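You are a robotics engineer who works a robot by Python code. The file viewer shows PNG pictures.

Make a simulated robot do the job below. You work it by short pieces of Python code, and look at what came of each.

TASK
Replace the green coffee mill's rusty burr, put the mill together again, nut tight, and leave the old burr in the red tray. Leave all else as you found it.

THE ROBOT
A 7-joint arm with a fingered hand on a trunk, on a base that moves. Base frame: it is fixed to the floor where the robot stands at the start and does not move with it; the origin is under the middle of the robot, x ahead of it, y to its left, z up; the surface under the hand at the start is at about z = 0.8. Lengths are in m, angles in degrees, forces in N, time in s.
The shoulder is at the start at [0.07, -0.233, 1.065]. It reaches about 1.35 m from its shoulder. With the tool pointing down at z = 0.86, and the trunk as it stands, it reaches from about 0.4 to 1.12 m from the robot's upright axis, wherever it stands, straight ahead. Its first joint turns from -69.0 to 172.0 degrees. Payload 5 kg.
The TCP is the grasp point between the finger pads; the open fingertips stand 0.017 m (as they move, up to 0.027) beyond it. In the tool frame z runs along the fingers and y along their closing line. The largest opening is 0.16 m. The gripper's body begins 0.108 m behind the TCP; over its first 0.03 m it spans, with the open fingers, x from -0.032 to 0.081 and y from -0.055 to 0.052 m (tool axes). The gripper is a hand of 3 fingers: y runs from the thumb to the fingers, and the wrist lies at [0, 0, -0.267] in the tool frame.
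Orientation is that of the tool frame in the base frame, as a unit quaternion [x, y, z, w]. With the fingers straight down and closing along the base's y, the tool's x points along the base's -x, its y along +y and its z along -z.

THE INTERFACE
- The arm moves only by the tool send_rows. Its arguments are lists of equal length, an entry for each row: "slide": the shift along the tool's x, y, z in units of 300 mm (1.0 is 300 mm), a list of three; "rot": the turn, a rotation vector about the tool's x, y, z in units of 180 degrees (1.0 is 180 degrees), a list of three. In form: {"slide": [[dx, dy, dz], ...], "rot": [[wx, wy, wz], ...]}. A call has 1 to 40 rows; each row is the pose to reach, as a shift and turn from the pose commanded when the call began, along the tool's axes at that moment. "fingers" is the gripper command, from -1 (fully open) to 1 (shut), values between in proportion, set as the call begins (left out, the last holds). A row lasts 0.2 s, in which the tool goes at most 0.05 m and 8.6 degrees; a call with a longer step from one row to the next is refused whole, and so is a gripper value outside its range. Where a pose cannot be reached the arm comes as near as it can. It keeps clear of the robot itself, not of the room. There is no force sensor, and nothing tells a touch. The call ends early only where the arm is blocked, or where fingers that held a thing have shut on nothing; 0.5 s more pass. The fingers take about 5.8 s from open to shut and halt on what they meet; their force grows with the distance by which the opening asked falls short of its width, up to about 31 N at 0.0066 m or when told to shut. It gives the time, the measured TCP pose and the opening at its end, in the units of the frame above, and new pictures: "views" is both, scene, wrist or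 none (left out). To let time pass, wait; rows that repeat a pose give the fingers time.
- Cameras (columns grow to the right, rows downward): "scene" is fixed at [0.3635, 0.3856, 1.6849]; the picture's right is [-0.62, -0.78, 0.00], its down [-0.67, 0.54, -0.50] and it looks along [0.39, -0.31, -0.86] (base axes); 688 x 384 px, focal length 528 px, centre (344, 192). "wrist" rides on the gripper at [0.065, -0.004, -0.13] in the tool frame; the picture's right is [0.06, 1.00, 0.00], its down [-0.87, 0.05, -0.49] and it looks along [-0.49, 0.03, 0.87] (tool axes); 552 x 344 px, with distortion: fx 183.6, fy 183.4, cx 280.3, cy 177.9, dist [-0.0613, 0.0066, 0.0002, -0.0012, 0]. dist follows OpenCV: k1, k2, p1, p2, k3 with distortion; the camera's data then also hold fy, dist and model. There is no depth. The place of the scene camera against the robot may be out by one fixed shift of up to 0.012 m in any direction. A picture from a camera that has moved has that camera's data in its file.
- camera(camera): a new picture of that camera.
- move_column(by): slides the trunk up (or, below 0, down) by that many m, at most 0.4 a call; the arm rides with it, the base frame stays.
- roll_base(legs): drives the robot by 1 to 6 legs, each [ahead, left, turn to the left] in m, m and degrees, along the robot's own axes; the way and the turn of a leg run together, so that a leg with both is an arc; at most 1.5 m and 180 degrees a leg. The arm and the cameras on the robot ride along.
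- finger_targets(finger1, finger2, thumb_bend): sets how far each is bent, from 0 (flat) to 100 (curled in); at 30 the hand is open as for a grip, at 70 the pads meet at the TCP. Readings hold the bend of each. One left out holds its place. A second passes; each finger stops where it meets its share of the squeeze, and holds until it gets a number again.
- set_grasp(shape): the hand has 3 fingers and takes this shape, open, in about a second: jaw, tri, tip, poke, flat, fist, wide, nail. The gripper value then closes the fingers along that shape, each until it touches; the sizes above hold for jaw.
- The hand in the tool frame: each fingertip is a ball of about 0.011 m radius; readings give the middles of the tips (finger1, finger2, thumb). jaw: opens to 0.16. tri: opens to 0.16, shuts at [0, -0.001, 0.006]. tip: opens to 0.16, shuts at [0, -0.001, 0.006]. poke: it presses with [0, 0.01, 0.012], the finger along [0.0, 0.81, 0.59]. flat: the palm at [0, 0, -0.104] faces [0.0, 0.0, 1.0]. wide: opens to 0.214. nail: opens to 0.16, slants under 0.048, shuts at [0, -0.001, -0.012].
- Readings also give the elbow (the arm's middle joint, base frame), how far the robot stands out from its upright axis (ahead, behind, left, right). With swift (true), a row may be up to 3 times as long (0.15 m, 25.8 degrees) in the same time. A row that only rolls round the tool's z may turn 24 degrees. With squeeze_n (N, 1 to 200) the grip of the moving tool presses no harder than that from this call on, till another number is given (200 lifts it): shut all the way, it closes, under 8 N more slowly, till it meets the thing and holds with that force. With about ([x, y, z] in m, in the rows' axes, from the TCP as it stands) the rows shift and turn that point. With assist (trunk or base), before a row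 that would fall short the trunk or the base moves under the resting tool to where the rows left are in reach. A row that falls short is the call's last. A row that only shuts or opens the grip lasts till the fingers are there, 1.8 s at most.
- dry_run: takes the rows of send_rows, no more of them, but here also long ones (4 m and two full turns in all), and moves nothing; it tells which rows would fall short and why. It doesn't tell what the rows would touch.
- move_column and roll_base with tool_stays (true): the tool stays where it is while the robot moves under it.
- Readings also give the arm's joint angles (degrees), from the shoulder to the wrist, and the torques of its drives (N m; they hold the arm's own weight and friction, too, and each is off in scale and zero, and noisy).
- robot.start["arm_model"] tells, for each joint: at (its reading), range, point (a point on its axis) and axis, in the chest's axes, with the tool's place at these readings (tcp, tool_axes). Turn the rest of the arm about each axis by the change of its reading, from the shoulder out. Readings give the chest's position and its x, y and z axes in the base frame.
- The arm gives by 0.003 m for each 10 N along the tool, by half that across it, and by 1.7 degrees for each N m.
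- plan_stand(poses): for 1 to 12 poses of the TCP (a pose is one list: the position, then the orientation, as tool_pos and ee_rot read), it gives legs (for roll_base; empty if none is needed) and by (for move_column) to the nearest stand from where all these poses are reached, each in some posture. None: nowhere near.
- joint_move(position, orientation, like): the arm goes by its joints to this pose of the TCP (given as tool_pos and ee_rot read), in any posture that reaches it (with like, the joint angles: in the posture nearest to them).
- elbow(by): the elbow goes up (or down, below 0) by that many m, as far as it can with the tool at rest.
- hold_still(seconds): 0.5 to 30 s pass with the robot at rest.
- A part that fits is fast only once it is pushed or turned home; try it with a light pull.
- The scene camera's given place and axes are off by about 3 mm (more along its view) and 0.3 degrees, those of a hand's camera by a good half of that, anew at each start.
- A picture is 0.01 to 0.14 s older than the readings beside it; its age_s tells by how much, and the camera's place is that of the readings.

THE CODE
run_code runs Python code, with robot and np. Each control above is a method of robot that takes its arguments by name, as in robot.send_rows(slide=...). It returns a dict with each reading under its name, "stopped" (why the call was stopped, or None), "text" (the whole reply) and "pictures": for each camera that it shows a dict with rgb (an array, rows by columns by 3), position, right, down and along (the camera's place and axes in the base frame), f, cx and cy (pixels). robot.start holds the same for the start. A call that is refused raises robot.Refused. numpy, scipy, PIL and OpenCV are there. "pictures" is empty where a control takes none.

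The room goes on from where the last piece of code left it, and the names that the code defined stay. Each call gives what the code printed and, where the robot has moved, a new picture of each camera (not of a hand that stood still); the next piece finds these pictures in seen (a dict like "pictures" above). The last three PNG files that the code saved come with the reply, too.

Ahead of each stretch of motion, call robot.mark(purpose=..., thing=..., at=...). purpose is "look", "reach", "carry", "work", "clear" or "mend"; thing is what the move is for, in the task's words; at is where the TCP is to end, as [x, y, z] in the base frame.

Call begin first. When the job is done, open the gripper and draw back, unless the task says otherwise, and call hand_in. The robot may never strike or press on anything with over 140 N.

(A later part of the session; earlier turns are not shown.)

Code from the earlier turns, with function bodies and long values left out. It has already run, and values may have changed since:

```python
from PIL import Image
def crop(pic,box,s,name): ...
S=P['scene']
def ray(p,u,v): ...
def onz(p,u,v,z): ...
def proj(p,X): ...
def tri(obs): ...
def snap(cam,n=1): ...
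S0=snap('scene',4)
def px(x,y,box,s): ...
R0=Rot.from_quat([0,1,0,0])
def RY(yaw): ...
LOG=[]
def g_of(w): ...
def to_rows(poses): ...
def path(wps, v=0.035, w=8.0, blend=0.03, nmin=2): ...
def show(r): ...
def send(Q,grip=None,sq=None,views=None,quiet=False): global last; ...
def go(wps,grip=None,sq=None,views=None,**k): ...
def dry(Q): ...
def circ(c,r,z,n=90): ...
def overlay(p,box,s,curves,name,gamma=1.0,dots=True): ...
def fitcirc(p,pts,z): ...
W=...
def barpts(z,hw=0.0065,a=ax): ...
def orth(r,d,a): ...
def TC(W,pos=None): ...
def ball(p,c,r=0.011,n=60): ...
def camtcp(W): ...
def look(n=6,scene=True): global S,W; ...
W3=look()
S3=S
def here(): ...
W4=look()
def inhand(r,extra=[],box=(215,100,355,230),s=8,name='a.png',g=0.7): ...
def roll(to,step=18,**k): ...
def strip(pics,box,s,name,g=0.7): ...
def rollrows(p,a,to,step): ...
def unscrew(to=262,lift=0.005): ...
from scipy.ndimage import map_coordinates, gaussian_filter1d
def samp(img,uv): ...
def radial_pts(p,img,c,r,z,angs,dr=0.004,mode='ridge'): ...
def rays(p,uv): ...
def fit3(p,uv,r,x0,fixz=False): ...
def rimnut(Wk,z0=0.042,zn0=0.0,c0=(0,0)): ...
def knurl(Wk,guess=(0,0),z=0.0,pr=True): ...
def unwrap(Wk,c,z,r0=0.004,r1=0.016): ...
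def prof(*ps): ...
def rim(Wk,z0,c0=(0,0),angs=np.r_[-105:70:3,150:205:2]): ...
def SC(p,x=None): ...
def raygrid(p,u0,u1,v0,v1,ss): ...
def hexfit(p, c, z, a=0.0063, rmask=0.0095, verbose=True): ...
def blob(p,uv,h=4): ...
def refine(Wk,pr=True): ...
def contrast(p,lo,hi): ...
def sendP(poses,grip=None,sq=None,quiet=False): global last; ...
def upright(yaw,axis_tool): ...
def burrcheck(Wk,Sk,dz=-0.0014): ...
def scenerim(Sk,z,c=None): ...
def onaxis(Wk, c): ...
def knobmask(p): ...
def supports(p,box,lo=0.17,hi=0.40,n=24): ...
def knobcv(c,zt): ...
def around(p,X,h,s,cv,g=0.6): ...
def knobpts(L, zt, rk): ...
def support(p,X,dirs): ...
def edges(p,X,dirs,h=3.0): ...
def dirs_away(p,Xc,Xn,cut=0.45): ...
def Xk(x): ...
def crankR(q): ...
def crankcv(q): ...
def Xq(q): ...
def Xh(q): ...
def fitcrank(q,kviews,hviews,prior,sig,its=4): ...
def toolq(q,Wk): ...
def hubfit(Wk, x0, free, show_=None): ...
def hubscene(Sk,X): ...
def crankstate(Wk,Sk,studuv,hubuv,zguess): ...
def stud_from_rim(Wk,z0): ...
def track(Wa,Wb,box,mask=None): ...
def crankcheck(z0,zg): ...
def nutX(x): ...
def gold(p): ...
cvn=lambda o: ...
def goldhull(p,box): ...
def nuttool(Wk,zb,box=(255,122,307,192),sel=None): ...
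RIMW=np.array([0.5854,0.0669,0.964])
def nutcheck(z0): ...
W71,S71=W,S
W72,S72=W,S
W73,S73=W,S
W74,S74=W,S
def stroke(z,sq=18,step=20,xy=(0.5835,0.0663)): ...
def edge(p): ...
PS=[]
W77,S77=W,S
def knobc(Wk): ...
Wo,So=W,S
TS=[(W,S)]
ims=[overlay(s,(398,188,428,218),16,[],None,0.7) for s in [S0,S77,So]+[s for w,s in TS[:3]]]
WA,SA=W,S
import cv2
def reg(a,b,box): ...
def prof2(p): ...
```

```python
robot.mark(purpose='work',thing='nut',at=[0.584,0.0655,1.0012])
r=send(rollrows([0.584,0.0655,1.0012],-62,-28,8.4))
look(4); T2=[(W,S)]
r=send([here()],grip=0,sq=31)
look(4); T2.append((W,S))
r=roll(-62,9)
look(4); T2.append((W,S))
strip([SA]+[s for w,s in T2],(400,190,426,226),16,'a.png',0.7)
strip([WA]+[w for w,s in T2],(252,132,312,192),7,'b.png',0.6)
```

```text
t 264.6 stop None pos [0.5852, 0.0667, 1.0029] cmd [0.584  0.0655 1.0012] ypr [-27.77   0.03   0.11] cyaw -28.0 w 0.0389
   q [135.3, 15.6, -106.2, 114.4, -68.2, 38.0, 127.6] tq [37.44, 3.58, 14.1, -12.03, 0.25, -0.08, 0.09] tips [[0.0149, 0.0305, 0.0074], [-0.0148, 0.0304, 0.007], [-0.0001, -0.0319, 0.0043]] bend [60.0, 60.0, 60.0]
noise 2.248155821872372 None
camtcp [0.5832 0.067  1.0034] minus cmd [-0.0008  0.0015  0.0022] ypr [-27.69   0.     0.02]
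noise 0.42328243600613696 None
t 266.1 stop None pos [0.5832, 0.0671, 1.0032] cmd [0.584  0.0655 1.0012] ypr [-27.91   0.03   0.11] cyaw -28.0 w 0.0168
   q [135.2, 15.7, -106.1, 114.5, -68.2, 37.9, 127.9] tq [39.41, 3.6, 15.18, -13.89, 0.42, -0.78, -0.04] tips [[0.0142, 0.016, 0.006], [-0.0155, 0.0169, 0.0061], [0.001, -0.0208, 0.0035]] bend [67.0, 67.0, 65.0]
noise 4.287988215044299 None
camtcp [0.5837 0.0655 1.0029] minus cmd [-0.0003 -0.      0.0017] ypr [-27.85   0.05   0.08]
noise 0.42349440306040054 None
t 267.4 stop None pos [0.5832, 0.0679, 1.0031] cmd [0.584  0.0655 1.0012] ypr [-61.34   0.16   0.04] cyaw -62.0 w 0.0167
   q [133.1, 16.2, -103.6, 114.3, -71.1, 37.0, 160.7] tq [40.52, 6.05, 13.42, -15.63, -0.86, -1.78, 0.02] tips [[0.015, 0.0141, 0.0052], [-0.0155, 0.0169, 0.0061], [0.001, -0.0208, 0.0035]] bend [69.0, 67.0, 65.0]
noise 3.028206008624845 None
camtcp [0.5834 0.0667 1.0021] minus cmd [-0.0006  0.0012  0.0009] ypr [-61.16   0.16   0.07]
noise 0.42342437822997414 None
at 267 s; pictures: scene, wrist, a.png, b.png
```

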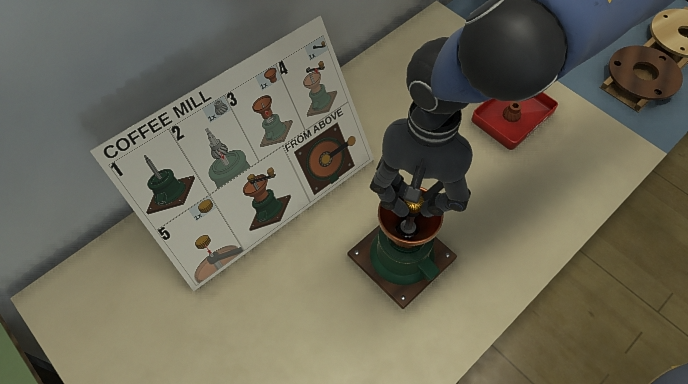

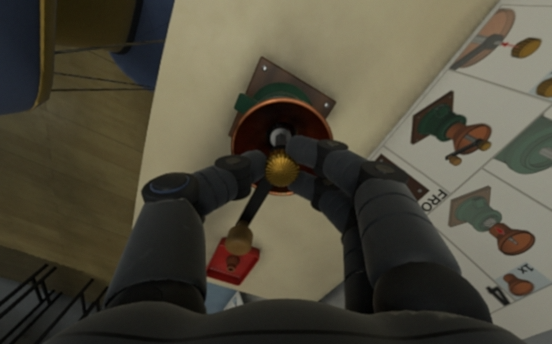

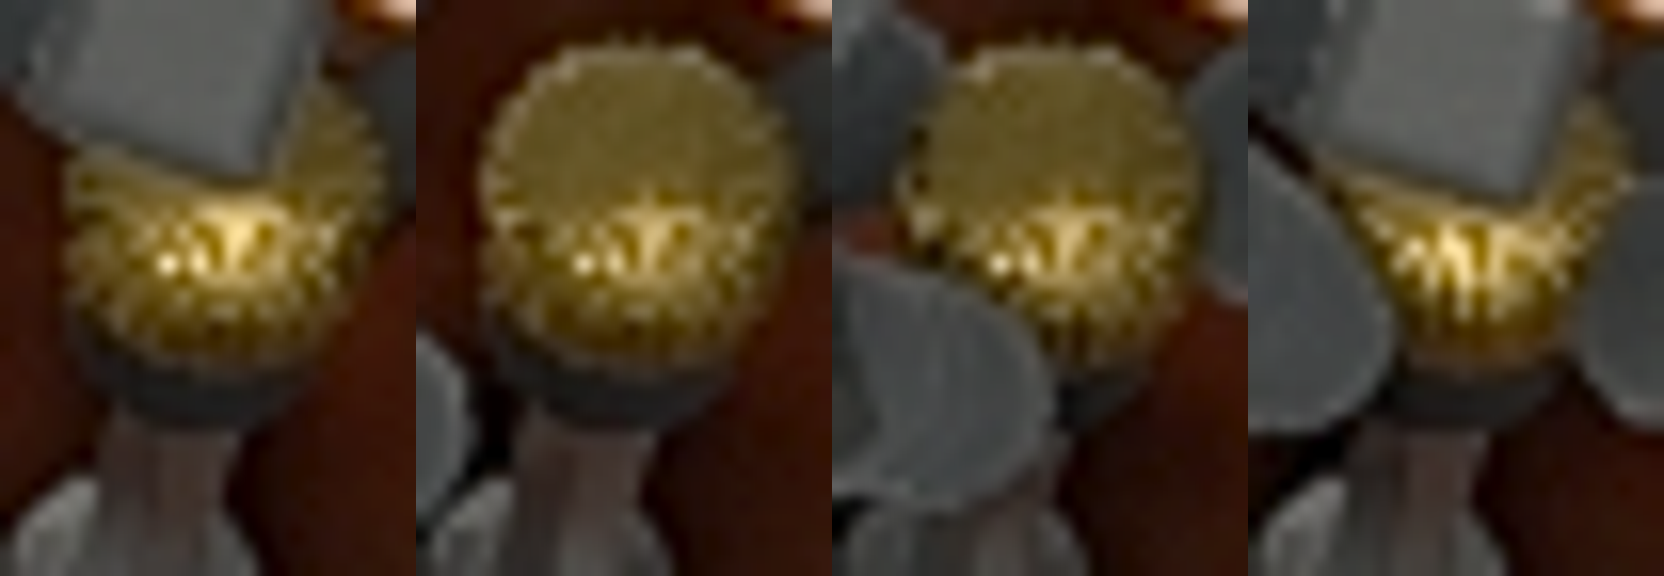

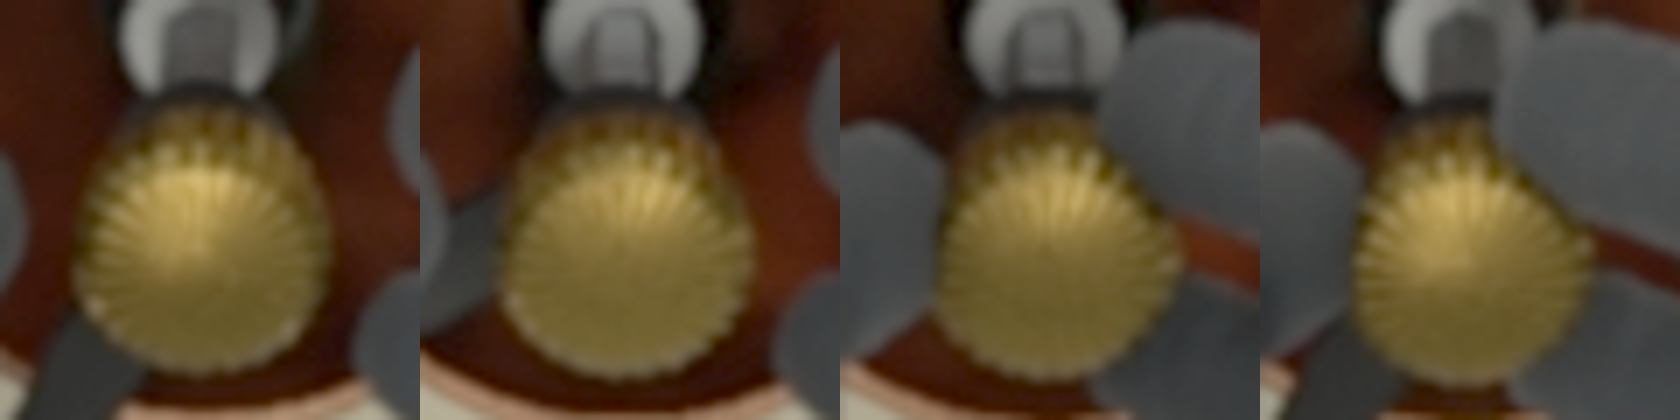

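```python
from scipy.optimize import minimize
def knurl(Wk,z=0.0,K=None,r0=0.0075,r1=0.0125,c0=(0,0),ret=False):
    t=TC(Wk);a=np.radians(np.arange(0,360,1.0));rs=np.linspace(r0,r1,8)
    im=np.log(Wk['rgb'][...,:2].astype(float).mean(2)+5)
    rgb=Wk['rgb'].astype(float);gold=(rgb[...,0]-rgb[...,2])/(rgb.sum(2)+10)
    def sig(c):
        X=np.stack([c[0]+rs[:,None]*np.cos(a),c[1]+rs[:,None]*np.sin(a),np.full((len(rs),len(a)),z)],-1).reshape(-1,3)
        uv=proj(t,X);v=samp(im,uv).reshape(len(rs),-1);m=samp(gold,uv).reshape(len(rs),-1)>0.2
        v=v-gaussian_filter1d(v,6,axis=1,mode='wrap');return np.clip(v,-.15,.15)*m
    best=None
    for dx in np.arange(-0.005,0.004,0.0004):
        for dy in np.arange(-0.003,0.003,0.0004):
            F=np.fft.rfft(sig((dx,dy)).mean(0))
            k=K or 20+np.argmax(abs(F[20:40]))
            if best is None or abs(F[k])>best[0]: best=(abs(F[k]),k,dx,dy)
    k=best[1]
    o=minimize(lambda c:-abs(np.fft.rfft(sig(c*1e-3).mean(0))[k]),np.array(best[2:])*1e3,method='Nelder-Mead')
    F=np.fft.rfft(sig(o.x*1e-3).mean(0))[k]
    ph=(-np.degrees(np.angle(F))/k)%(360/k)   # ridge angle in the tool frame
    yaw=(camtcp(Wk)[1]*R0.inv()).as_euler('ZYX',degrees=True)[0]
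    print('k',k,'amp',round(abs(F),1),'c',o.x.round(1),'tool phase',round(ph,1),'yaw',round(yaw,1),'world phase',round((yaw-ph)%(360/k),1))
for nm,Wk in [('W3',W3),('W4',W4),('W72',W72),('W73',W73),('W74',W74),('p0',PS[0][0]),('p1',PS[1][0]),('W77',W77),('Wo',Wo)]+[('TS%d'%i,w) for i,(w,s) in enumerate(TS[:4])]+[('WA',WA)]+[('T2_%d'%i,w) for i,(w,s) in enumerate(T2)]:
    print(nm,end=' ');knurl(Wk)
```

```text
W3 k 23 amp 4.9 c [-0.3 -0.2] tool phase 9.6 yaw -60.2 world phase 8.4
W4 k 20 amp 6.3 c [ 1.4 -1. ] tool phase 15.7 yaw -60.2 world phase 14.1
W72 k 24 amp 6.3 c [2.6 1.3] tool phase 5.5 yaw -62.2 world phase 7.3
W73 k 24 amp 8.8 c [-1.9 -1.3] tool phase 7.4 yaw -97.6 world phase 15.0
W74 k 24 amp 5.6 c [-0.6 -0.3] tool phase 12.5 yaw -62.0 world phase 0.5
p0 k 21 amp 6.2 c [ 0.5 -0.1] tool phase 7.7 yaw -62.2 world phase 15.8
p1 k 24 amp 5.7 c [0.3 0.2] tool phase 9.1 yaw -62.5 world phase 3.4
W77 k 24 amp 6.1 c [1.  0.5] tool phase 0.5 yaw -61.7 world phase 12.7
Wo k 23 amp 8.0 c [-0.  -1.4] tool phase 5.3 yaw 160.2 world phase 14.0
TS0 k 23 amp 8.1 c [-0.5 -1.2] tool phase 4.7 yaw 159.8 world phase 14.2
TS1 k 24 amp 11.0 c [-3.2 -0.8] tool phase 15.0 yaw 114.7 world phase 9.8
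TS2 k 20 amp 3.3 c [-2.6 -0.6] tool phase 12.7 yaw 70.0 world phase 3.2
TS3 k 20 amp 2.6 c [-5.1  0.2] tool phase 0.6 yaw 25.0 world phase 6.4
WA k 24 amp 5.4 c [ 0.2 -0.2] tool phase 12.2 yaw -62.0 world phase 0.8
T2_0 k 22 amp 4.3 c [1.1 0.3] tool phase 1.8 yaw -27.7 world phase 3.3
T2_1 k 21 amp 5.7 c [1.4 1. ] tool phase 2.0 yaw -27.9 world phase 4.4
T2_2 k 23 amp 6.0 c [-0.6  0.5] tool phase 3.4 yaw -61.2 world phase 13.7
at 267 s; pictures: none, as the robot has not moved
```

```python
import io,contextlib
def nutc(Wk,offw=(-0.0016,-0.0001,0)):
    t=TC(Wk);im=Wk['rgb'].astype(float)
    c=np.array([0,0,0.040])
    for _ in range(2):
        uv=radial_pts(t,im[...,0],c[:2],0.047,c[2],np.r_[-105:70:3,150:205:2],0.004,'rise')
        c,e=fit3(t,uv,0.047,list(c))
    R=camtcp(Wk)[1]
    return c+R.inv().apply(np.array(offw)+[0,0,0.0405])
def knurl2(Wk,offw=(-0.0016,-0.0001,0),K=24):
    c=nutc(Wk,offw)
    t=TC(Wk);a=np.radians(np.arange(0,360,0.25));rs=np.linspace(0.005,0.016,70)
    im=np.log(Wk['rgb'][...,:2].astype(float).mean(2)+5)
    rgb=Wk['rgb'].astype(float);gold=(rgb[...,0]-rgb[...,2])/(rgb.sum(2)+10)
    X=np.stack([c[0]+rs[:,None]*np.cos(a),c[1]+rs[:,None]*np.sin(a),np.full((len(rs),len(a)),c[2])],-1).reshape(-1,3)
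    uv=proj(t,X);v=samp(im,uv).reshape(len(rs),-1);m=samp(gold,uv).reshape(len(rs),-1)>0.2
    v=v-gaussian_filter1d(v,30,axis=1,mode='wrap')
    s=(np.clip(v,-.15,.15)*m)[15:45].mean(0)
    F=np.fft.rfft(s);k=16+np.argmax(abs(F[16:50]))
    ph=(-np.degrees(np.angle(F[K]))/K)%(360/K)
    yaw=(camtcp(Wk)[1]*R0.inv()).as_euler('ZYX',degrees=True)[0]
    print('c',(c*1e3).round(1),'kbest',k,'amp',abs(F[22:29]).round(),'tool ph',round(ph,1),'yaw',round(yaw,1),'world ph',round((yaw-ph)%(360/K),1))
    return np.clip(128+v*700,0,255).astype(np.uint8)
U=[]
for nm,Wk in [('W3',W3),('W4',W4)]:
    print(nm,end=' ');U.append(knurl2(Wk,(0,0,0)))
for nm,Wk in [('W77',W77),('Wo',Wo)]+[('TS%d'%i,w) for i,(w,s) in enumerate(TS[:4])]+[('WA',WA)]+[('T2_%d'%i,w) for i,(w,s) in enumerate(T2)]:
    print(nm,end=' ');U.append(knurl2(Wk))
Image.fromarray(np.vstack([np.vstack([u,np.zeros((6,u.shape[1]),np.uint8)]) for u in U])).save('a.png')
```

```text
W3 c [-0.6 -0.4 -0.1] kbest 23 amp [ 7. 19. 13.  2.  3.  2.  1.] tool ph 9.4 yaw -60.2 world ph 5.4
W4 c [-0.4 -0.3 -0.2] kbest 23 amp [ 9. 21. 15.  5.  4.  1.  1.] tool ph 9.6 yaw -60.2 world ph 5.2
W77 c [ 1.9  0.1 -1.1] kbest 23 amp [ 7. 21. 17.  5.  3.  3.  1.] tool ph 1.0 yaw -61.7 world ph 12.2
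Wo c [ 1.4 -1.7 -1. ] kbest 21 amp [22.  5. 17.  2.  7.  2.  3.] tool ph 12.0 yaw 160.2 world ph 13.1
TS0 c [ 1.  -1.5 -1.2] kbest 22 amp [23.  7. 17.  3.  9.  3.  3.] tool ph 11.7 yaw 159.8 world ph 13.0
TS1 c [-1.  -1.1 -0.8] kbest 21 amp [21. 11. 17.  5. 11.  4.  5.] tool ph 7.9 yaw 114.7 world ph 1.9
TS2 c [-3.8 -0.3 -1.4] kbest 23 amp [ 6. 12.  9.  4.  4.  4.  3.] tool ph 8.7 yaw 70.0 world ph 1.3
TS3 c [ 2.9 -2.   1.7] kbest 16 amp [3. 1. 1. 1. 1. 1. 1.] tool ph 9.8 yaw 25.0 world ph 0.2
WA c [ 0.8 -0.2 -0.6] kbest 23 amp [ 5. 18. 18.  1.  3.  2.  0.] tool ph 12.1 yaw -62.0 world ph 0.8
T2_0 c [ 0.6 -0.2 -1. ] kbest 23 amp [ 6. 14. 10.  7.  5.  1.  1.] tool ph 3.2 yaw -27.7 world ph 14.1
T2_1 c [ 0.8  0.6 -2.2] kbest 23 amp [ 8. 17. 15.  5.  6.  2.  1.] tool ph 2.4 yaw -27.9 world ph 14.7
T2_2 c [-0.3  0.2 -1.9] kbest 24 amp [ 8. 18. 21.  3.  5.  3.  1.] tool ph 3.8 yaw -61.2 world ph 10.1
at 267 s; pictures: a.png
```

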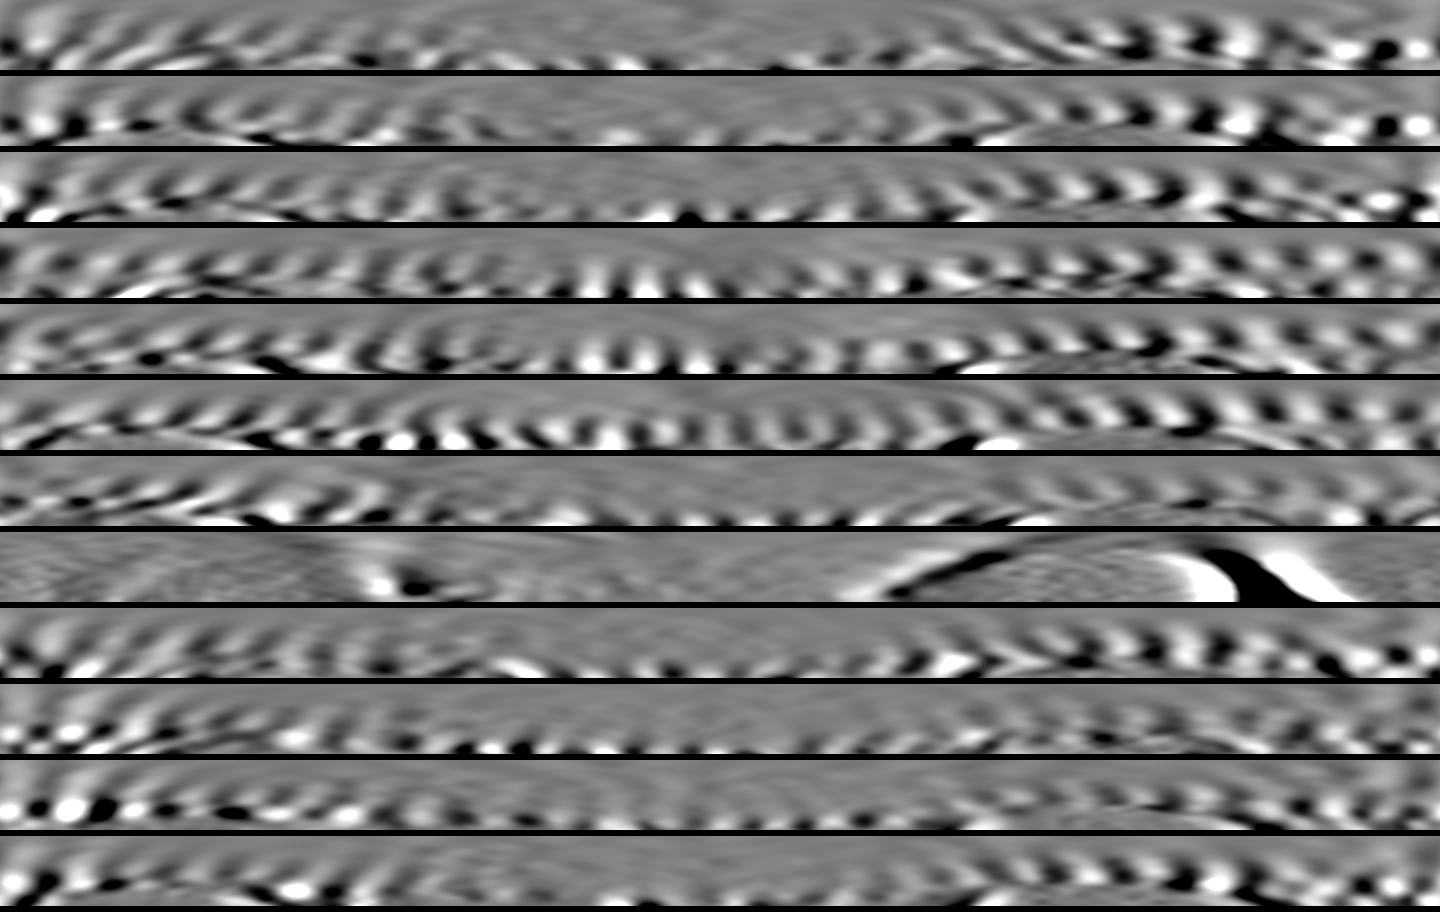

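```python
items=[('W3',W3,(0,0,0)),('W4',W4,(0,0,0))]+[(n,w,(-0.0016,-0.0001,0)) for n,w in [('W77',W77),('Wo',Wo)]+[('TS%d'%i,w) for i,(w,s) in enumerate(TS[:3])]+[('WA',WA)]+[('T2_%d'%i,w) for i,(w,s) in enumerate(T2)]]
CS={n:nutc(w,o) for n,w,o in items}
def kn3(Wk,c,rs=np.linspace(0.005,0.016,70),da=0.25):
    t=TC(Wk);a=np.radians(np.arange(0,360,da))
    im=np.log(Wk['rgb'][...,:2].astype(float).mean(2)+5)
    rgb=Wk['rgb'].astype(float);gold=(rgb[...,0]-rgb[...,2])/(rgb.sum(2)+10)
    X=np.stack([c[0]+rs[:,None]*np.cos(a),c[1]+rs[:,None]*np.sin(a),np.full((len(rs),len(a)),c[2])],-1).reshape(-1,3)
    uv=proj(t,X);v=samp(im,uv).reshape(len(rs),-1);m=samp(gold,uv).reshape(len(rs),-1)>0.2
    v=v-gaussian_filter1d(v,7.5/da,axis=1,mode='wrap')
    return v,m
for dz in (0,-0.002,-0.003,-0.004,-0.005,-0.006,-0.007,-0.008):
    A=0
    for n,w,o in items:
        v,m=kn3(w,CS[n]+[0,0,dz],np.linspace(0.008,0.012,6),1.0)
        A=A+abs(np.fft.rfft((np.clip(v,-.15,.15)*m).mean(0)))
    print(dz,A[20:32].round())
```

```text
0 [32. 31. 32. 44. 48. 11. 17.  8.  6.  4.  4.  3.]
-0.002 [20. 27. 35. 48. 32. 43. 22. 15. 11.  7.  4.  3.]
-0.003 [15. 21. 39. 42. 43. 26. 32. 23. 13.  7.  6.  2.]
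-0.004 [15. 19. 37. 33. 45. 28. 25. 30. 17. 10.  8.  6.]
-0.005 [22. 22. 26. 41. 29. 33. 27. 19. 23. 16.  9.  8.]
-0.006 [28. 19. 21. 30. 36. 20. 30. 20. 16. 18. 14. 11.]
-0.007 [24. 16. 19. 21. 24. 30. 15. 24. 17. 13. 14. 14.]
-0.008 [16. 18. 16. 17. 16. 22. 26. 11. 19. 13. 10. 10.]
at 267 s; pictures: none, as the robot has not moved
```

```python
def ridge(Wk,c=None,name=''):
    if c is None: c=nutc(Wk)
    v,m=kn3(Wk,c,np.linspace(0.0135,0.0155,8),0.5)
    a=np.arange(0,360,0.5);w=np.clip(1-abs(a-180)/55,0,0.5)
    s=v.mean(0)*w
    F=(s*np.exp(-1j*28*np.radians(a))).sum();P=360/28
    ph=(-np.degrees(np.angle(F))/28)%P
    yaw=(camtcp(Wk)[1]*R0.inv()).as_euler('ZYX',degrees=True)[0]
    print(name,'c',(c*1e3).round(1),'amp',round(abs(F),2),'tool ph',round(ph,1),'yaw',round(yaw,1),'world ph',round((yaw-ph)%P,1))
    return ph,(yaw-ph)%P
for n,w,o in items: ridge(w,CS[n],n)
for n,w in [('W71',W71),('W72',W72),('W73',W73),('W74',W74),('p0',PS[0][0]),('p1',PS[1][0])]:
    c=nutc(w); ridge(w,c+[0,0,{'W71':-.0036,'W72':-.003,'W73':-.003,'W74':-.0022,'p0':-.0015,'p1':-.0008}[n]],n)
r=robot.camera(camera='wrist');print(r.keys(), r['text'][:600])
```

```text
W3 c [-0.6 -0.4 -0.1] amp 0.19 tool ph 11.4 yaw -60.2 world ph 5.6
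W4 c [-0.4 -0.3 -0.2] amp 0.56 tool ph 9.2 yaw -60.2 world ph 7.8
W77 c [ 1.9  0.1 -1.1] amp 1.66 tool ph 11.9 yaw -61.7 world ph 3.5
Wo c [ 1.4 -1.7 -1. ] amp 2.75 tool ph 7.0 yaw 160.2 world ph 11.7
TS0 c [ 1.  -1.5 -1.2] amp 2.58 tool ph 7.3 yaw 159.8 world ph 11.1
TS1 c [-1.  -1.1 -0.8] amp 3.24 tool ph 11.9 yaw 114.7 world ph 12.8
TS2 c [-3.8 -0.3 -1.4] amp 0.64 tool ph 9.7 yaw 70.0 world ph 8.9
WA c [ 0.8 -0.2 -0.6] amp 0.26 tool ph 7.9 yaw -62.0 world ph 7.2
T2_0 c [ 0.6 -0.2 -1. ] amp 0.65 tool ph 11.1 yaw -27.7 world ph 12.6
T2_1 c [ 0.8  0.6 -2.2] amp 1.92 tool ph 1.1 yaw -27.9 world ph 9.6
T2_2 c [-0.3  0.2 -1.9] amp 1.0 tool ph 2.9 yaw -61.2 world ph 0.3
W71 c [2.1 1.1 4. ] amp 3.07 tool ph 1.0 yaw 124.0 world ph 7.3
W72 c [2.3 1.1 1.2] amp 0.47 tool ph 4.7 yaw -62.2 world ph 10.3
W73 c [ 1.1 -1.7 -2. ] amp 0.47 tool ph 7.3 yaw -97.6 world ph 10.8
W74 c [ 0.9 -0.6 -2.1] amp 0.72 tool ph 11.4 yaw -62.0 world ph 3.7
p0 c [ 0.3  0.1 -2.2] amp 0.63 tool ph 5.2 yaw -62.2 world ph 9.8
p1 c [ 1.4 -0.2 -1.3] amp 0.68 tool ph 2.0 yaw -62.5 world ph 12.7
dict_keys(['stopped', 'text', 'taken', 'pictures']) taken
at 267 s; pictures: none, as the robot has not moved
```

```python
robot.mark(purpose='work',thing='nut',at=[0.5835,0.0658,1.0012])
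send([here()],grip=0.040,quiet=True)
send([[0.5835,0.066,1.0012,-55]],quiet=True)
r=roll(124,23)
look(4); T3=[(W,S)]; ridge(W)
r=robot.finger_targets(finger1=68.5,finger2=69,thumb_bend=70); show(r)
look(4); T3.append((W,S)); ridge(W)
strip([T2[-1][1]]+[s for w,s in T3],(400,190,426,226),16,'a.png',0.7)
strip([T2[-1][0]]+[w for w,s in T3],(252,132,312,192),7,'b.png',0.6)
```

```text
t 271.6 stop None pos [0.5849, 0.067, 1.0037] cmd [0.5835 0.066  1.0012] ypr [124.05  -0.11  -0.2 ] cyaw 124.0 w 0.0406
   q [146.2, 11.7, -120.0, 115.8, -50.0, 42.2, -19.5] tq [34.13, 4.65, 11.59, -13.42, 0.12, -0.32, 0.0] tips [[0.0149, 0.0314, 0.0055], [-0.0149, 0.03, 0.0056], [-0.0003, -0.0317, 0.0052]] bend [60.0, 60.0, 60.0]
noise 2.666981714410665 None
camtcp [0.585  0.0659 1.0022] minus cmd [ 0.0015 -0.0001  0.001 ] ypr [124.21  -0.17  -0.24]
noise 0.4234092377260982 None
 c [ 0.9 -1.2 -1.5] amp 3.32 tool ph 11.8 yaw 124.2 world ph 9.5
t 272.9 stop None pos [0.5875, 0.07, 1.0036] cmd [0.5835 0.066  1.0012] ypr [123.95  -0.22  -0.4 ] cyaw 124.0 w 0.0258
   q [146.3, 11.7, -120.0, 115.5, -50.1, 42.2, -19.4] tq [32.44, 4.33, 9.95, -6.88, -1.01, 2.33, -0.01] tips [[0.0146, 0.0184, 0.0091], [-0.0147, 0.0174, 0.0079], [-0.0006, -0.0206, 0.0077]] bend [66.0, 66.0, 69.0]
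noise 2.8730836633735466 None
camtcp [0.5875 0.0665 1.0042] minus cmd [0.004  0.0005 0.003 ] ypr [123.94  -0.08  -0.29]
noise 0.42321430373869506 None
 c [0.8 2.1 0.5] amp 2.98 tool ph 11.6 yaw 123.9 world ph 9.5
at 273 s; pictures: scene, wrist, a.png, b.png
```

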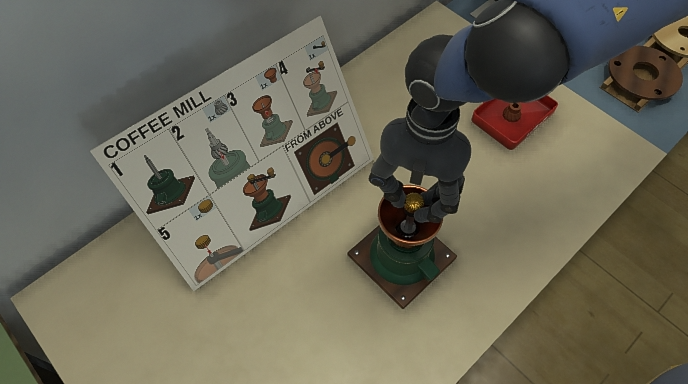

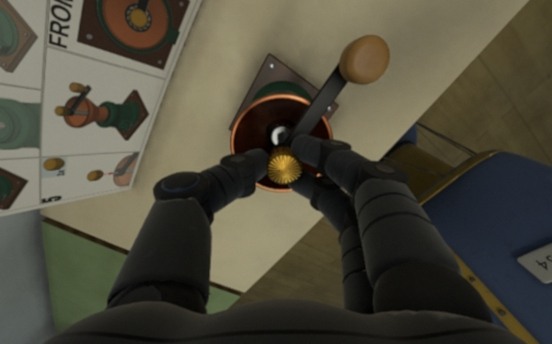

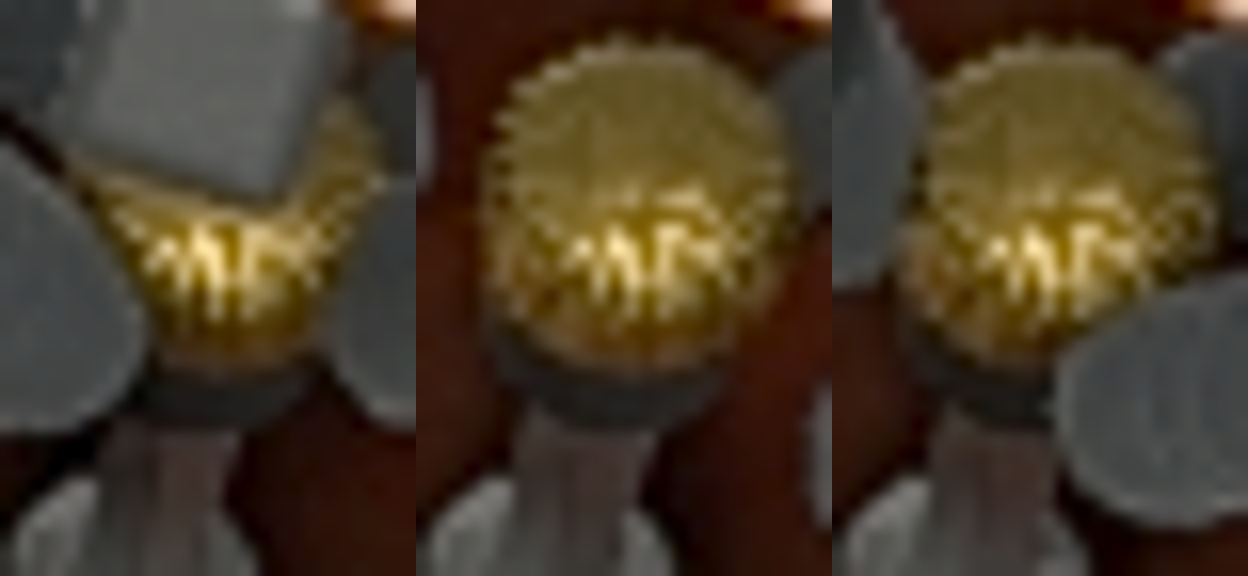

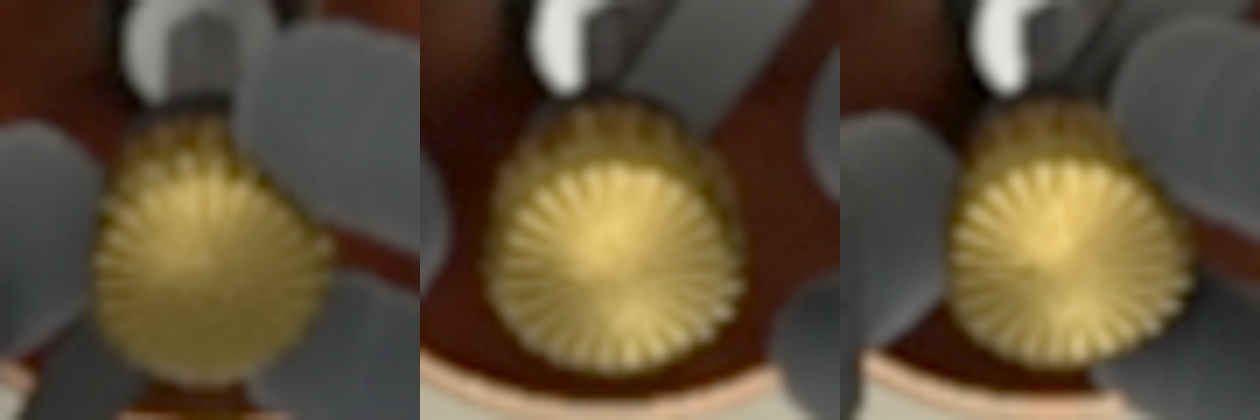

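```python
r=send([here()],grip=0.0115,sq=31)
look(4); T3.append((W,S)); ridge(W)
strip([s for w,s in T3],(400,190,426,226),16,'a.png',0.7)
strip([w for w,s in T3],(252,132,312,192),7,'b.png',0.6)
```

```text
t 273.8 stop None pos [0.585, 0.0686, 1.0032] cmd [0.5835 0.066  1.0012] ypr [123.95  -0.21  -0.15] cyaw 124.0 w 0.0109
   q [146.2, 11.7, -120.0, 115.7, -50.2, 42.3, -19.4] tq [33.83, 4.31, 10.76, -12.97, -0.02, 0.21, 0.0] tips [[0.0146, 0.0213, 0.0074], [-0.0152, 0.0207, 0.008], [0.0, -0.024, 0.0084]] bend [64.0, 64.0, 66.0]
noise 4.0444824396498955 None
camtcp [0.5866 0.0652 1.0027] minus cmd [ 0.0031 -0.0008  0.0015] ypr [124.    -0.13  -0.08]
noise 0.4232168271560077 None
 c [ 0.9 -0.9 -1. ] amp 2.86 tool ph 12.1 yaw 124.0 world ph 9.1
at 274 s; pictures: scene, wrist, a.png, b.png
```

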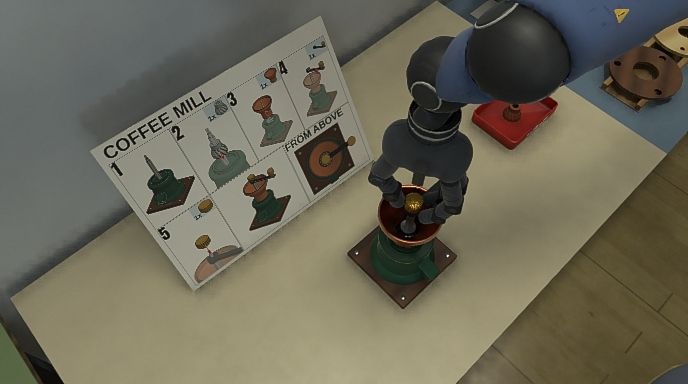

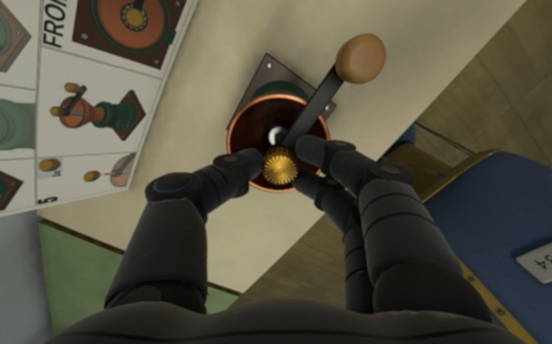

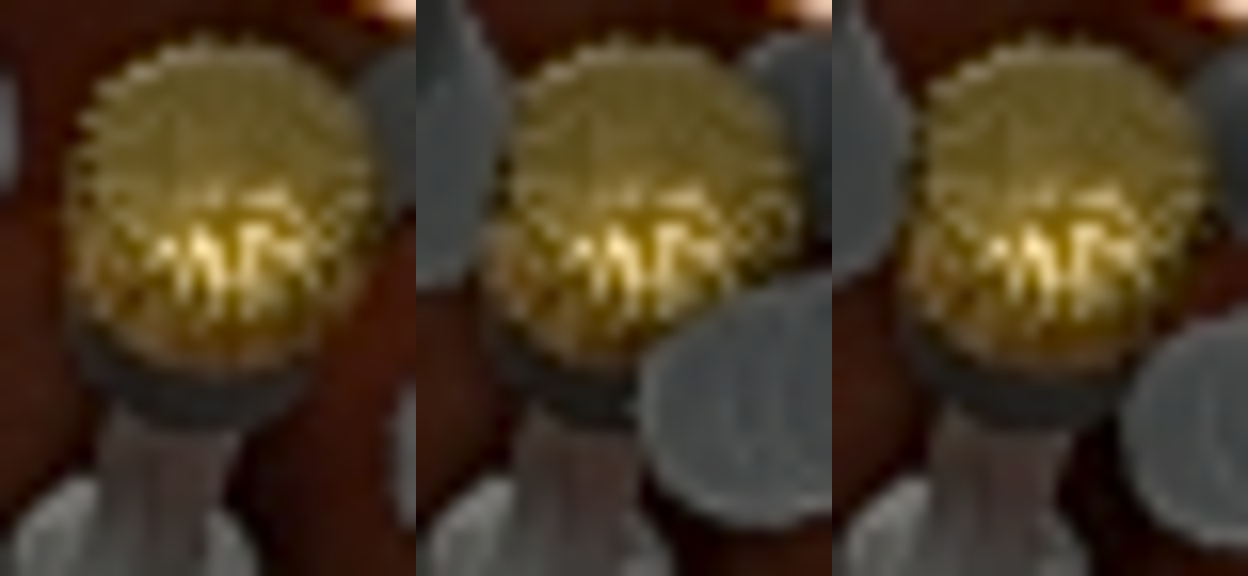

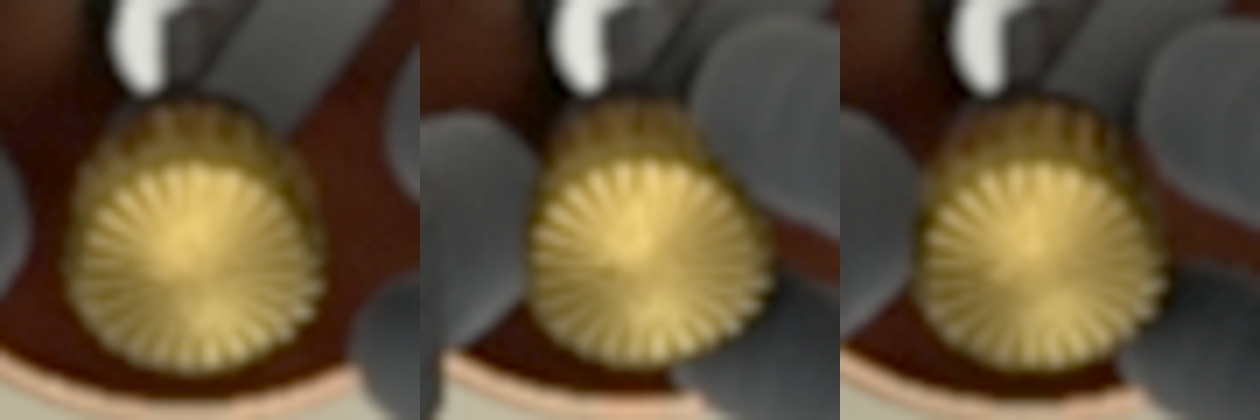

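```python
r=send([here()]*3)
look(4); T3.append((W,S)); ridge(W)
strip([s for w,s in T3],(400,190,426,226),16,'a.png',0.7)
strip([w for w,s in T3],(252,132,312,192),7,'b.png',0.6)
```

```text
t 274.5 stop None pos [0.5851, 0.0688, 1.0032] cmd [0.5835 0.066  1.0012] ypr [123.95  -0.21  -0.15] cyaw 124.0 w 0.011
   q [146.2, 11.7, -120.0, 115.6, -50.2, 42.4, -19.4] tq [34.01, 4.69, 11.63, -13.35, 0.06, 0.04, -0.04] tips [[0.0146, 0.0213, 0.0074], [-0.0152, 0.0207, 0.008], [0.0, -0.024, 0.0084]] bend [64.0, 64.0, 66.0]
noise 2.597328581478122 None
camtcp [0.5867 0.0653 1.0027] minus cmd [ 0.0032 -0.0007  0.0015] ypr [123.99  -0.13  -0.05]
noise 0.4238912104328165 None
 c [ 1.  -0.8 -1.1] amp 1.69 tool ph 12.1 yaw 124.0 world ph 9.0
at 275 s; pictures: scene, wrist, a.png, b.png
```

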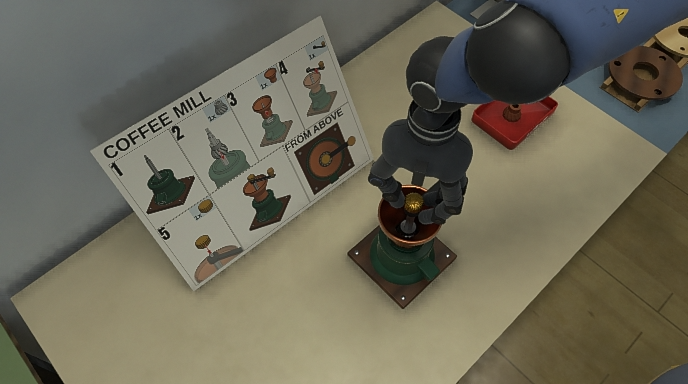

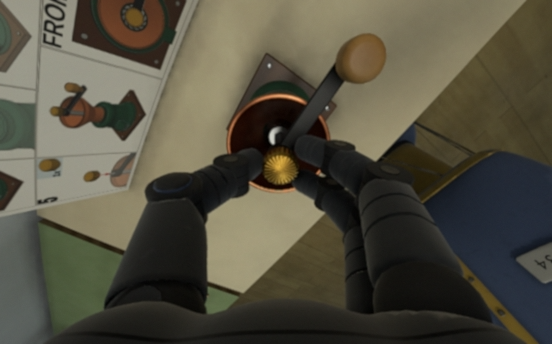

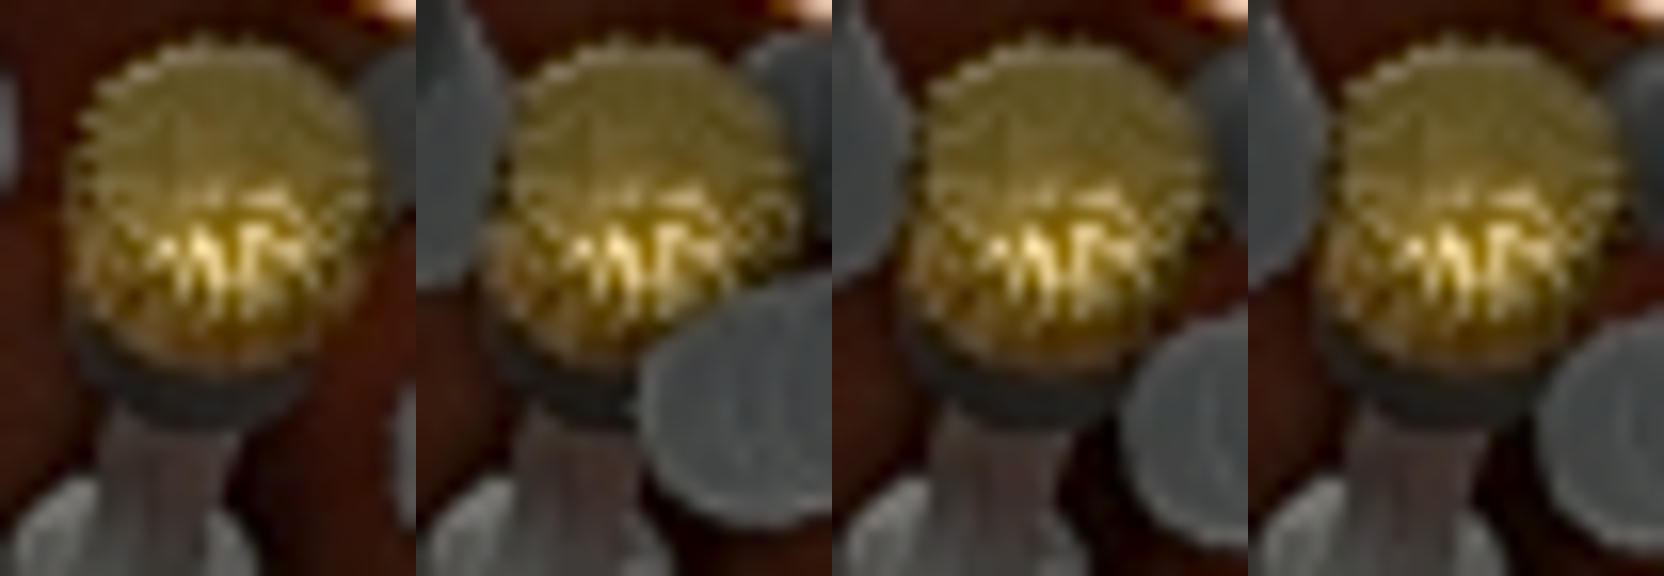

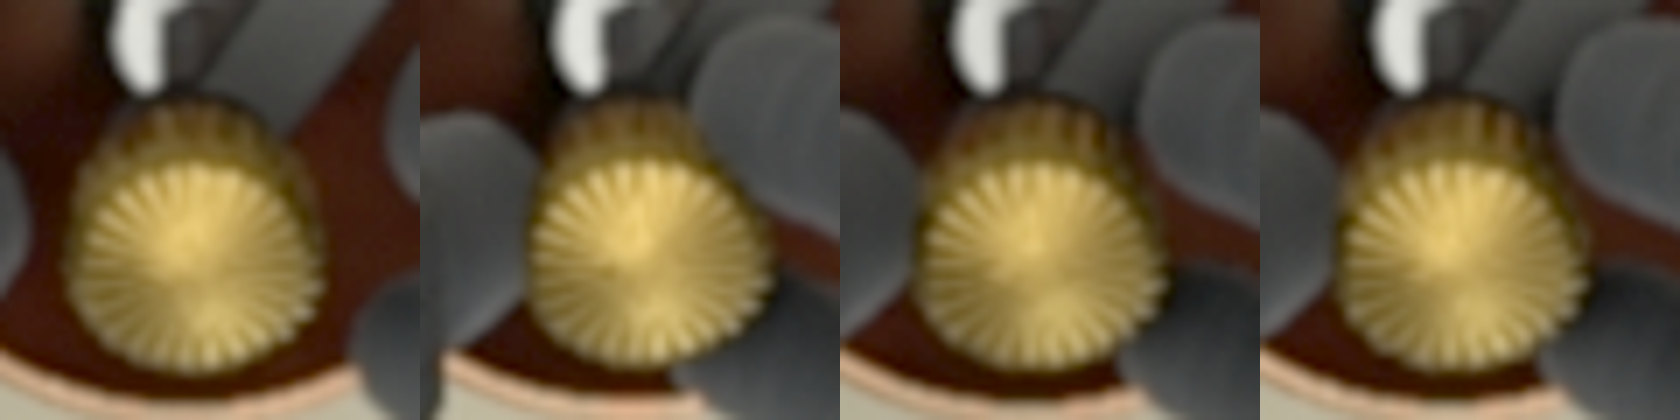

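```python
print(last['text']); print(LOG[-2]['text'])
```

```text
time_s: 274.5
tool_pos: [0.5851, 0.0688, 1.0032]
ee_rot: [0.883, -0.47, -0.001, -0.002]
grip_width: 0.011
shape: jaw
bend: [64.0, 64.0, 66.0]
fingertips: [[0.0146, 0.0213, 0.0074], [-0.0152, 0.0207, 0.008], [0.0, -0.024, 0.0084]]
joint angles: [146.2, 11.7, -120.0, 115.6, -50.2, 42.4, -19.4]
joint torques: [34.01, 4.69, 11.63, -13.35, 0.06, 0.04, -0.04]
elbow: [0.3933, -0.3194, 1.5174]
joints allow a turn about the tool's z of: [190.0, -160.0]
trunk travel left (down, up): [-0.455, 0.485]
robot x, y, heading: [-0.0044, -0.0001, 0.1]
stands out: [0.655, 0.28, 0.28, 0.408]
chest position: [0.0041, -0.0025, 1.0633]
chest axes: [[1.0, 0.0, -0.0037], [0.0, 1.0, 0.0019], [0.0037, -0.0019, 1.0]]
time_s: 273.8
tool_pos: [0.585, 0.0686, 1.0032]
ee_rot: [0.883, -0.47, -0.001, -0.002]
grip_width: 0.0109
shape: jaw
bend: [64.0, 64.0, 66.0]
fingertips: [[0.0146, 0.0213, 0.0074], [-0.0152, 0.0207, 0.008], [0.0, -0.024, 0.0084]]
joint angles: [146.2, 11.7, -120.0, 115.7, -50.2, 42.3, -19.4]
joint torques: [33.83, 4.31, 10.76, -12.97, -0.02, 0.21, 0.0]
elbow: [0.3933, -0.3194, 1.5174]
joints allow a turn about the tool's z of: [190.0, -160.0]
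trunk travel left (down, up): [-0.455, 0.485]
robot x, y, heading: [-0.0045, -0.0002, 0.1]
stands out: [0.654, 0.28, 0.28, 0.408]
chest position: [0.004, -0.0025, 1.0632]
chest axes: [[1.0, -0.0001, -0.0037], [0.0001, 1.0, 0.0019], [0.0037, -0.0019, 1.0]]
at 275 s; pictures: none, as the robot has not moved
```

```python
def fixed(Wk):
    c=nutc(Wk,(0,0,0));p,R=camtcp(Wk);c=c-R.inv().apply([0,0,0.0405])
    V=dict(Wk);V['position']=Wk['position']+RIMW-(p+R.apply(c));return V
Vs=[fixed(Wo),fixed(T3[0][0]),fixed(T2[0][0]),fixed(WA)]
rows=[]
for z in (0.979,0.982,0.985,0.988):
    ims=[]
    for V in Vs:
        xs=np.arange(0.565,0.603,0.0001);ys=np.arange(0.03,0.005,-0.0001)
        X=np.stack(list(np.meshgrid(xs,ys))+[np.full((len(ys),len(xs)),z)],-1).reshape(-1,3)
        uv=proj(V,X)
        im=np.stack([samp(V['rgb'][...,k].astype(float),uv) for k in range(3)],-1).reshape(len(ys),len(xs),3)
        ims.append((255*(im/255)**0.6).astype(np.uint8))
    rows.append(np.vstack(ims))
Image.fromarray(np.hstack(rows)).save('a.png')
```

```text
code105:13: RuntimeWarning: invalid value encountered in power
  ims.append((255*(im/255)**0.6).astype(np.uint8))
code105:13: RuntimeWarning: invalid value encountered in cast
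  ims.append((255*(im/255)**0.6).astype(np.uint8))
at 275 s; pictures: a.png
```

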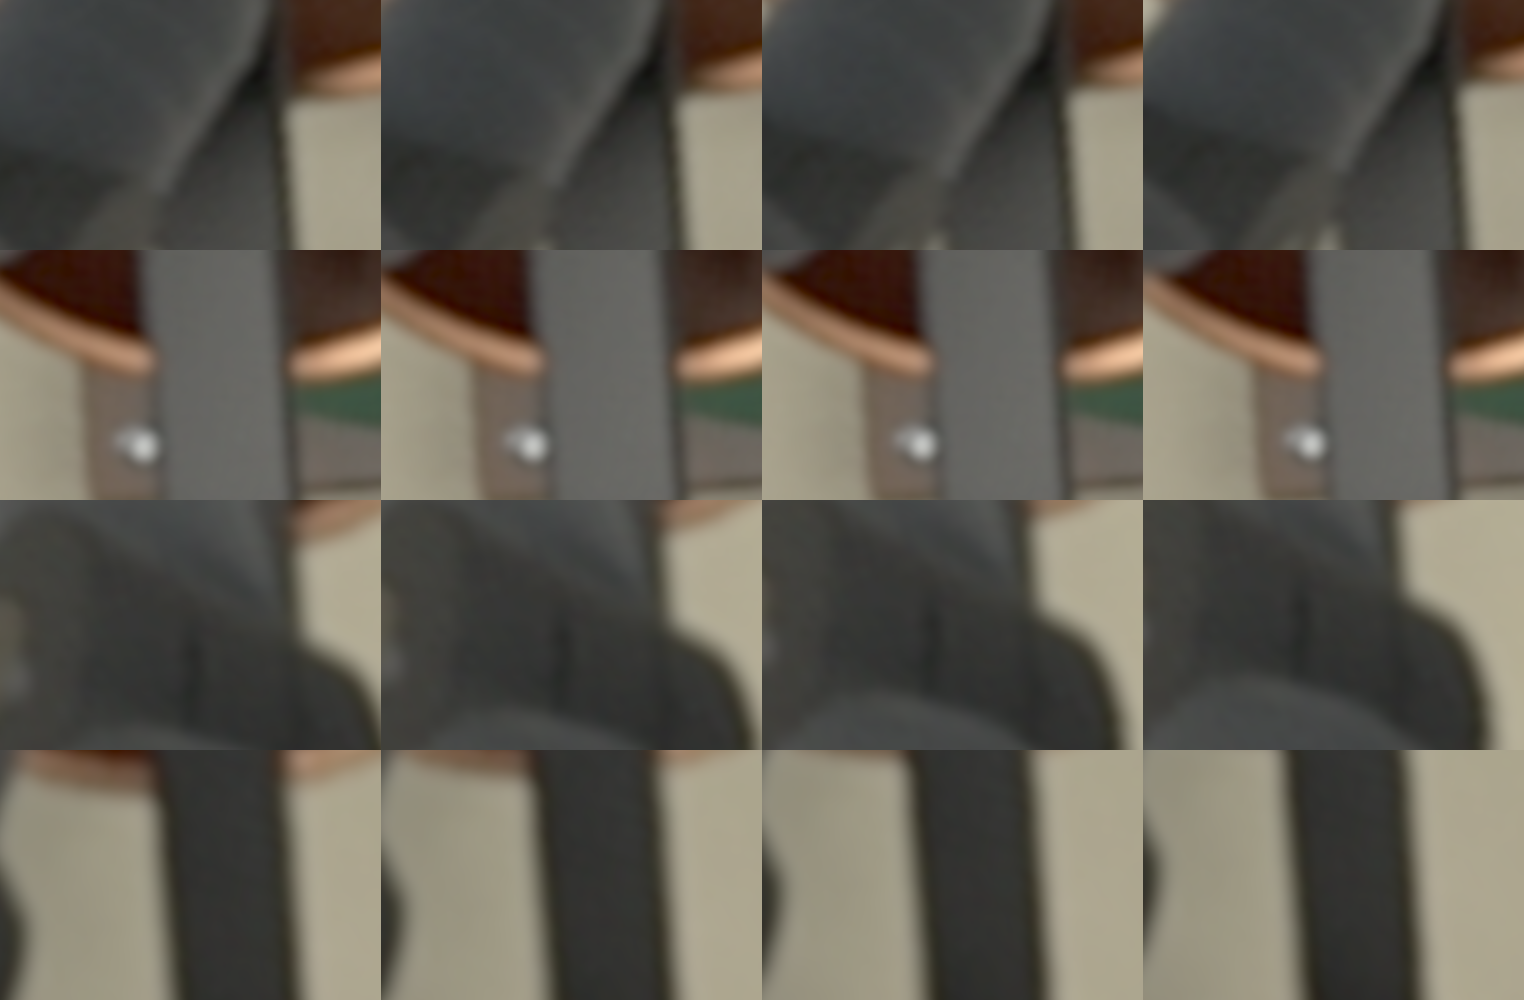

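```python
robot.mark(purpose='work',thing='nut',at=[0.5835,0.066,1.0012])
r=robot.finger_targets(finger1=70.3,finger2=70.8,thumb_bend=68.8); show(r)
look(4); T4=[(W,S)]; ridge(W)
tq=r['joint torques']
if abs(tq[5])<1.6 and abs(tq[4])<1.2:
    r=roll(105,9)
    look(4); T4.append((W,S)); ridge(W)
strip([T3[0][1]]+[s for w,s in T4],(400,190,426,226),16,'a.png',0.7)
strip([T3[0][0]]+[w for w,s in T4],(252,132,312,192),7,'b.png',0.6)
```

```text
t 275.6 stop None pos [0.5867, 0.068, 1.0027] cmd [0.5835 0.066  1.0012] ypr [123.79  -0.1    0.05] cyaw 124.0 w 0.0252
   q [146.2, 11.5, -120.1, 115.4, -50.3, 42.5, -19.4] tq [34.24, 4.49, 12.14, -9.28, -0.21, 2.07, -0.09] tips [[0.0153, 0.0173, 0.0093], [-0.014, 0.0165, 0.0088], [0.0002, -0.0193, 0.006]] bend [66.0, 66.0, 67.0]
noise 3.7460949272273663 None
camtcp [0.5868 0.0668 1.0025] minus cmd [0.0033 0.0008 0.0013] ypr [123.82  -0.     0.08]
noise 0.4232401687661499 None
 c [ 0.5  1.3 -1.1] amp 3.64 tool ph 11.5 yaw 123.8 world ph 9.5
at 276 s; pictures: scene, wrist, a.png, b.png
```

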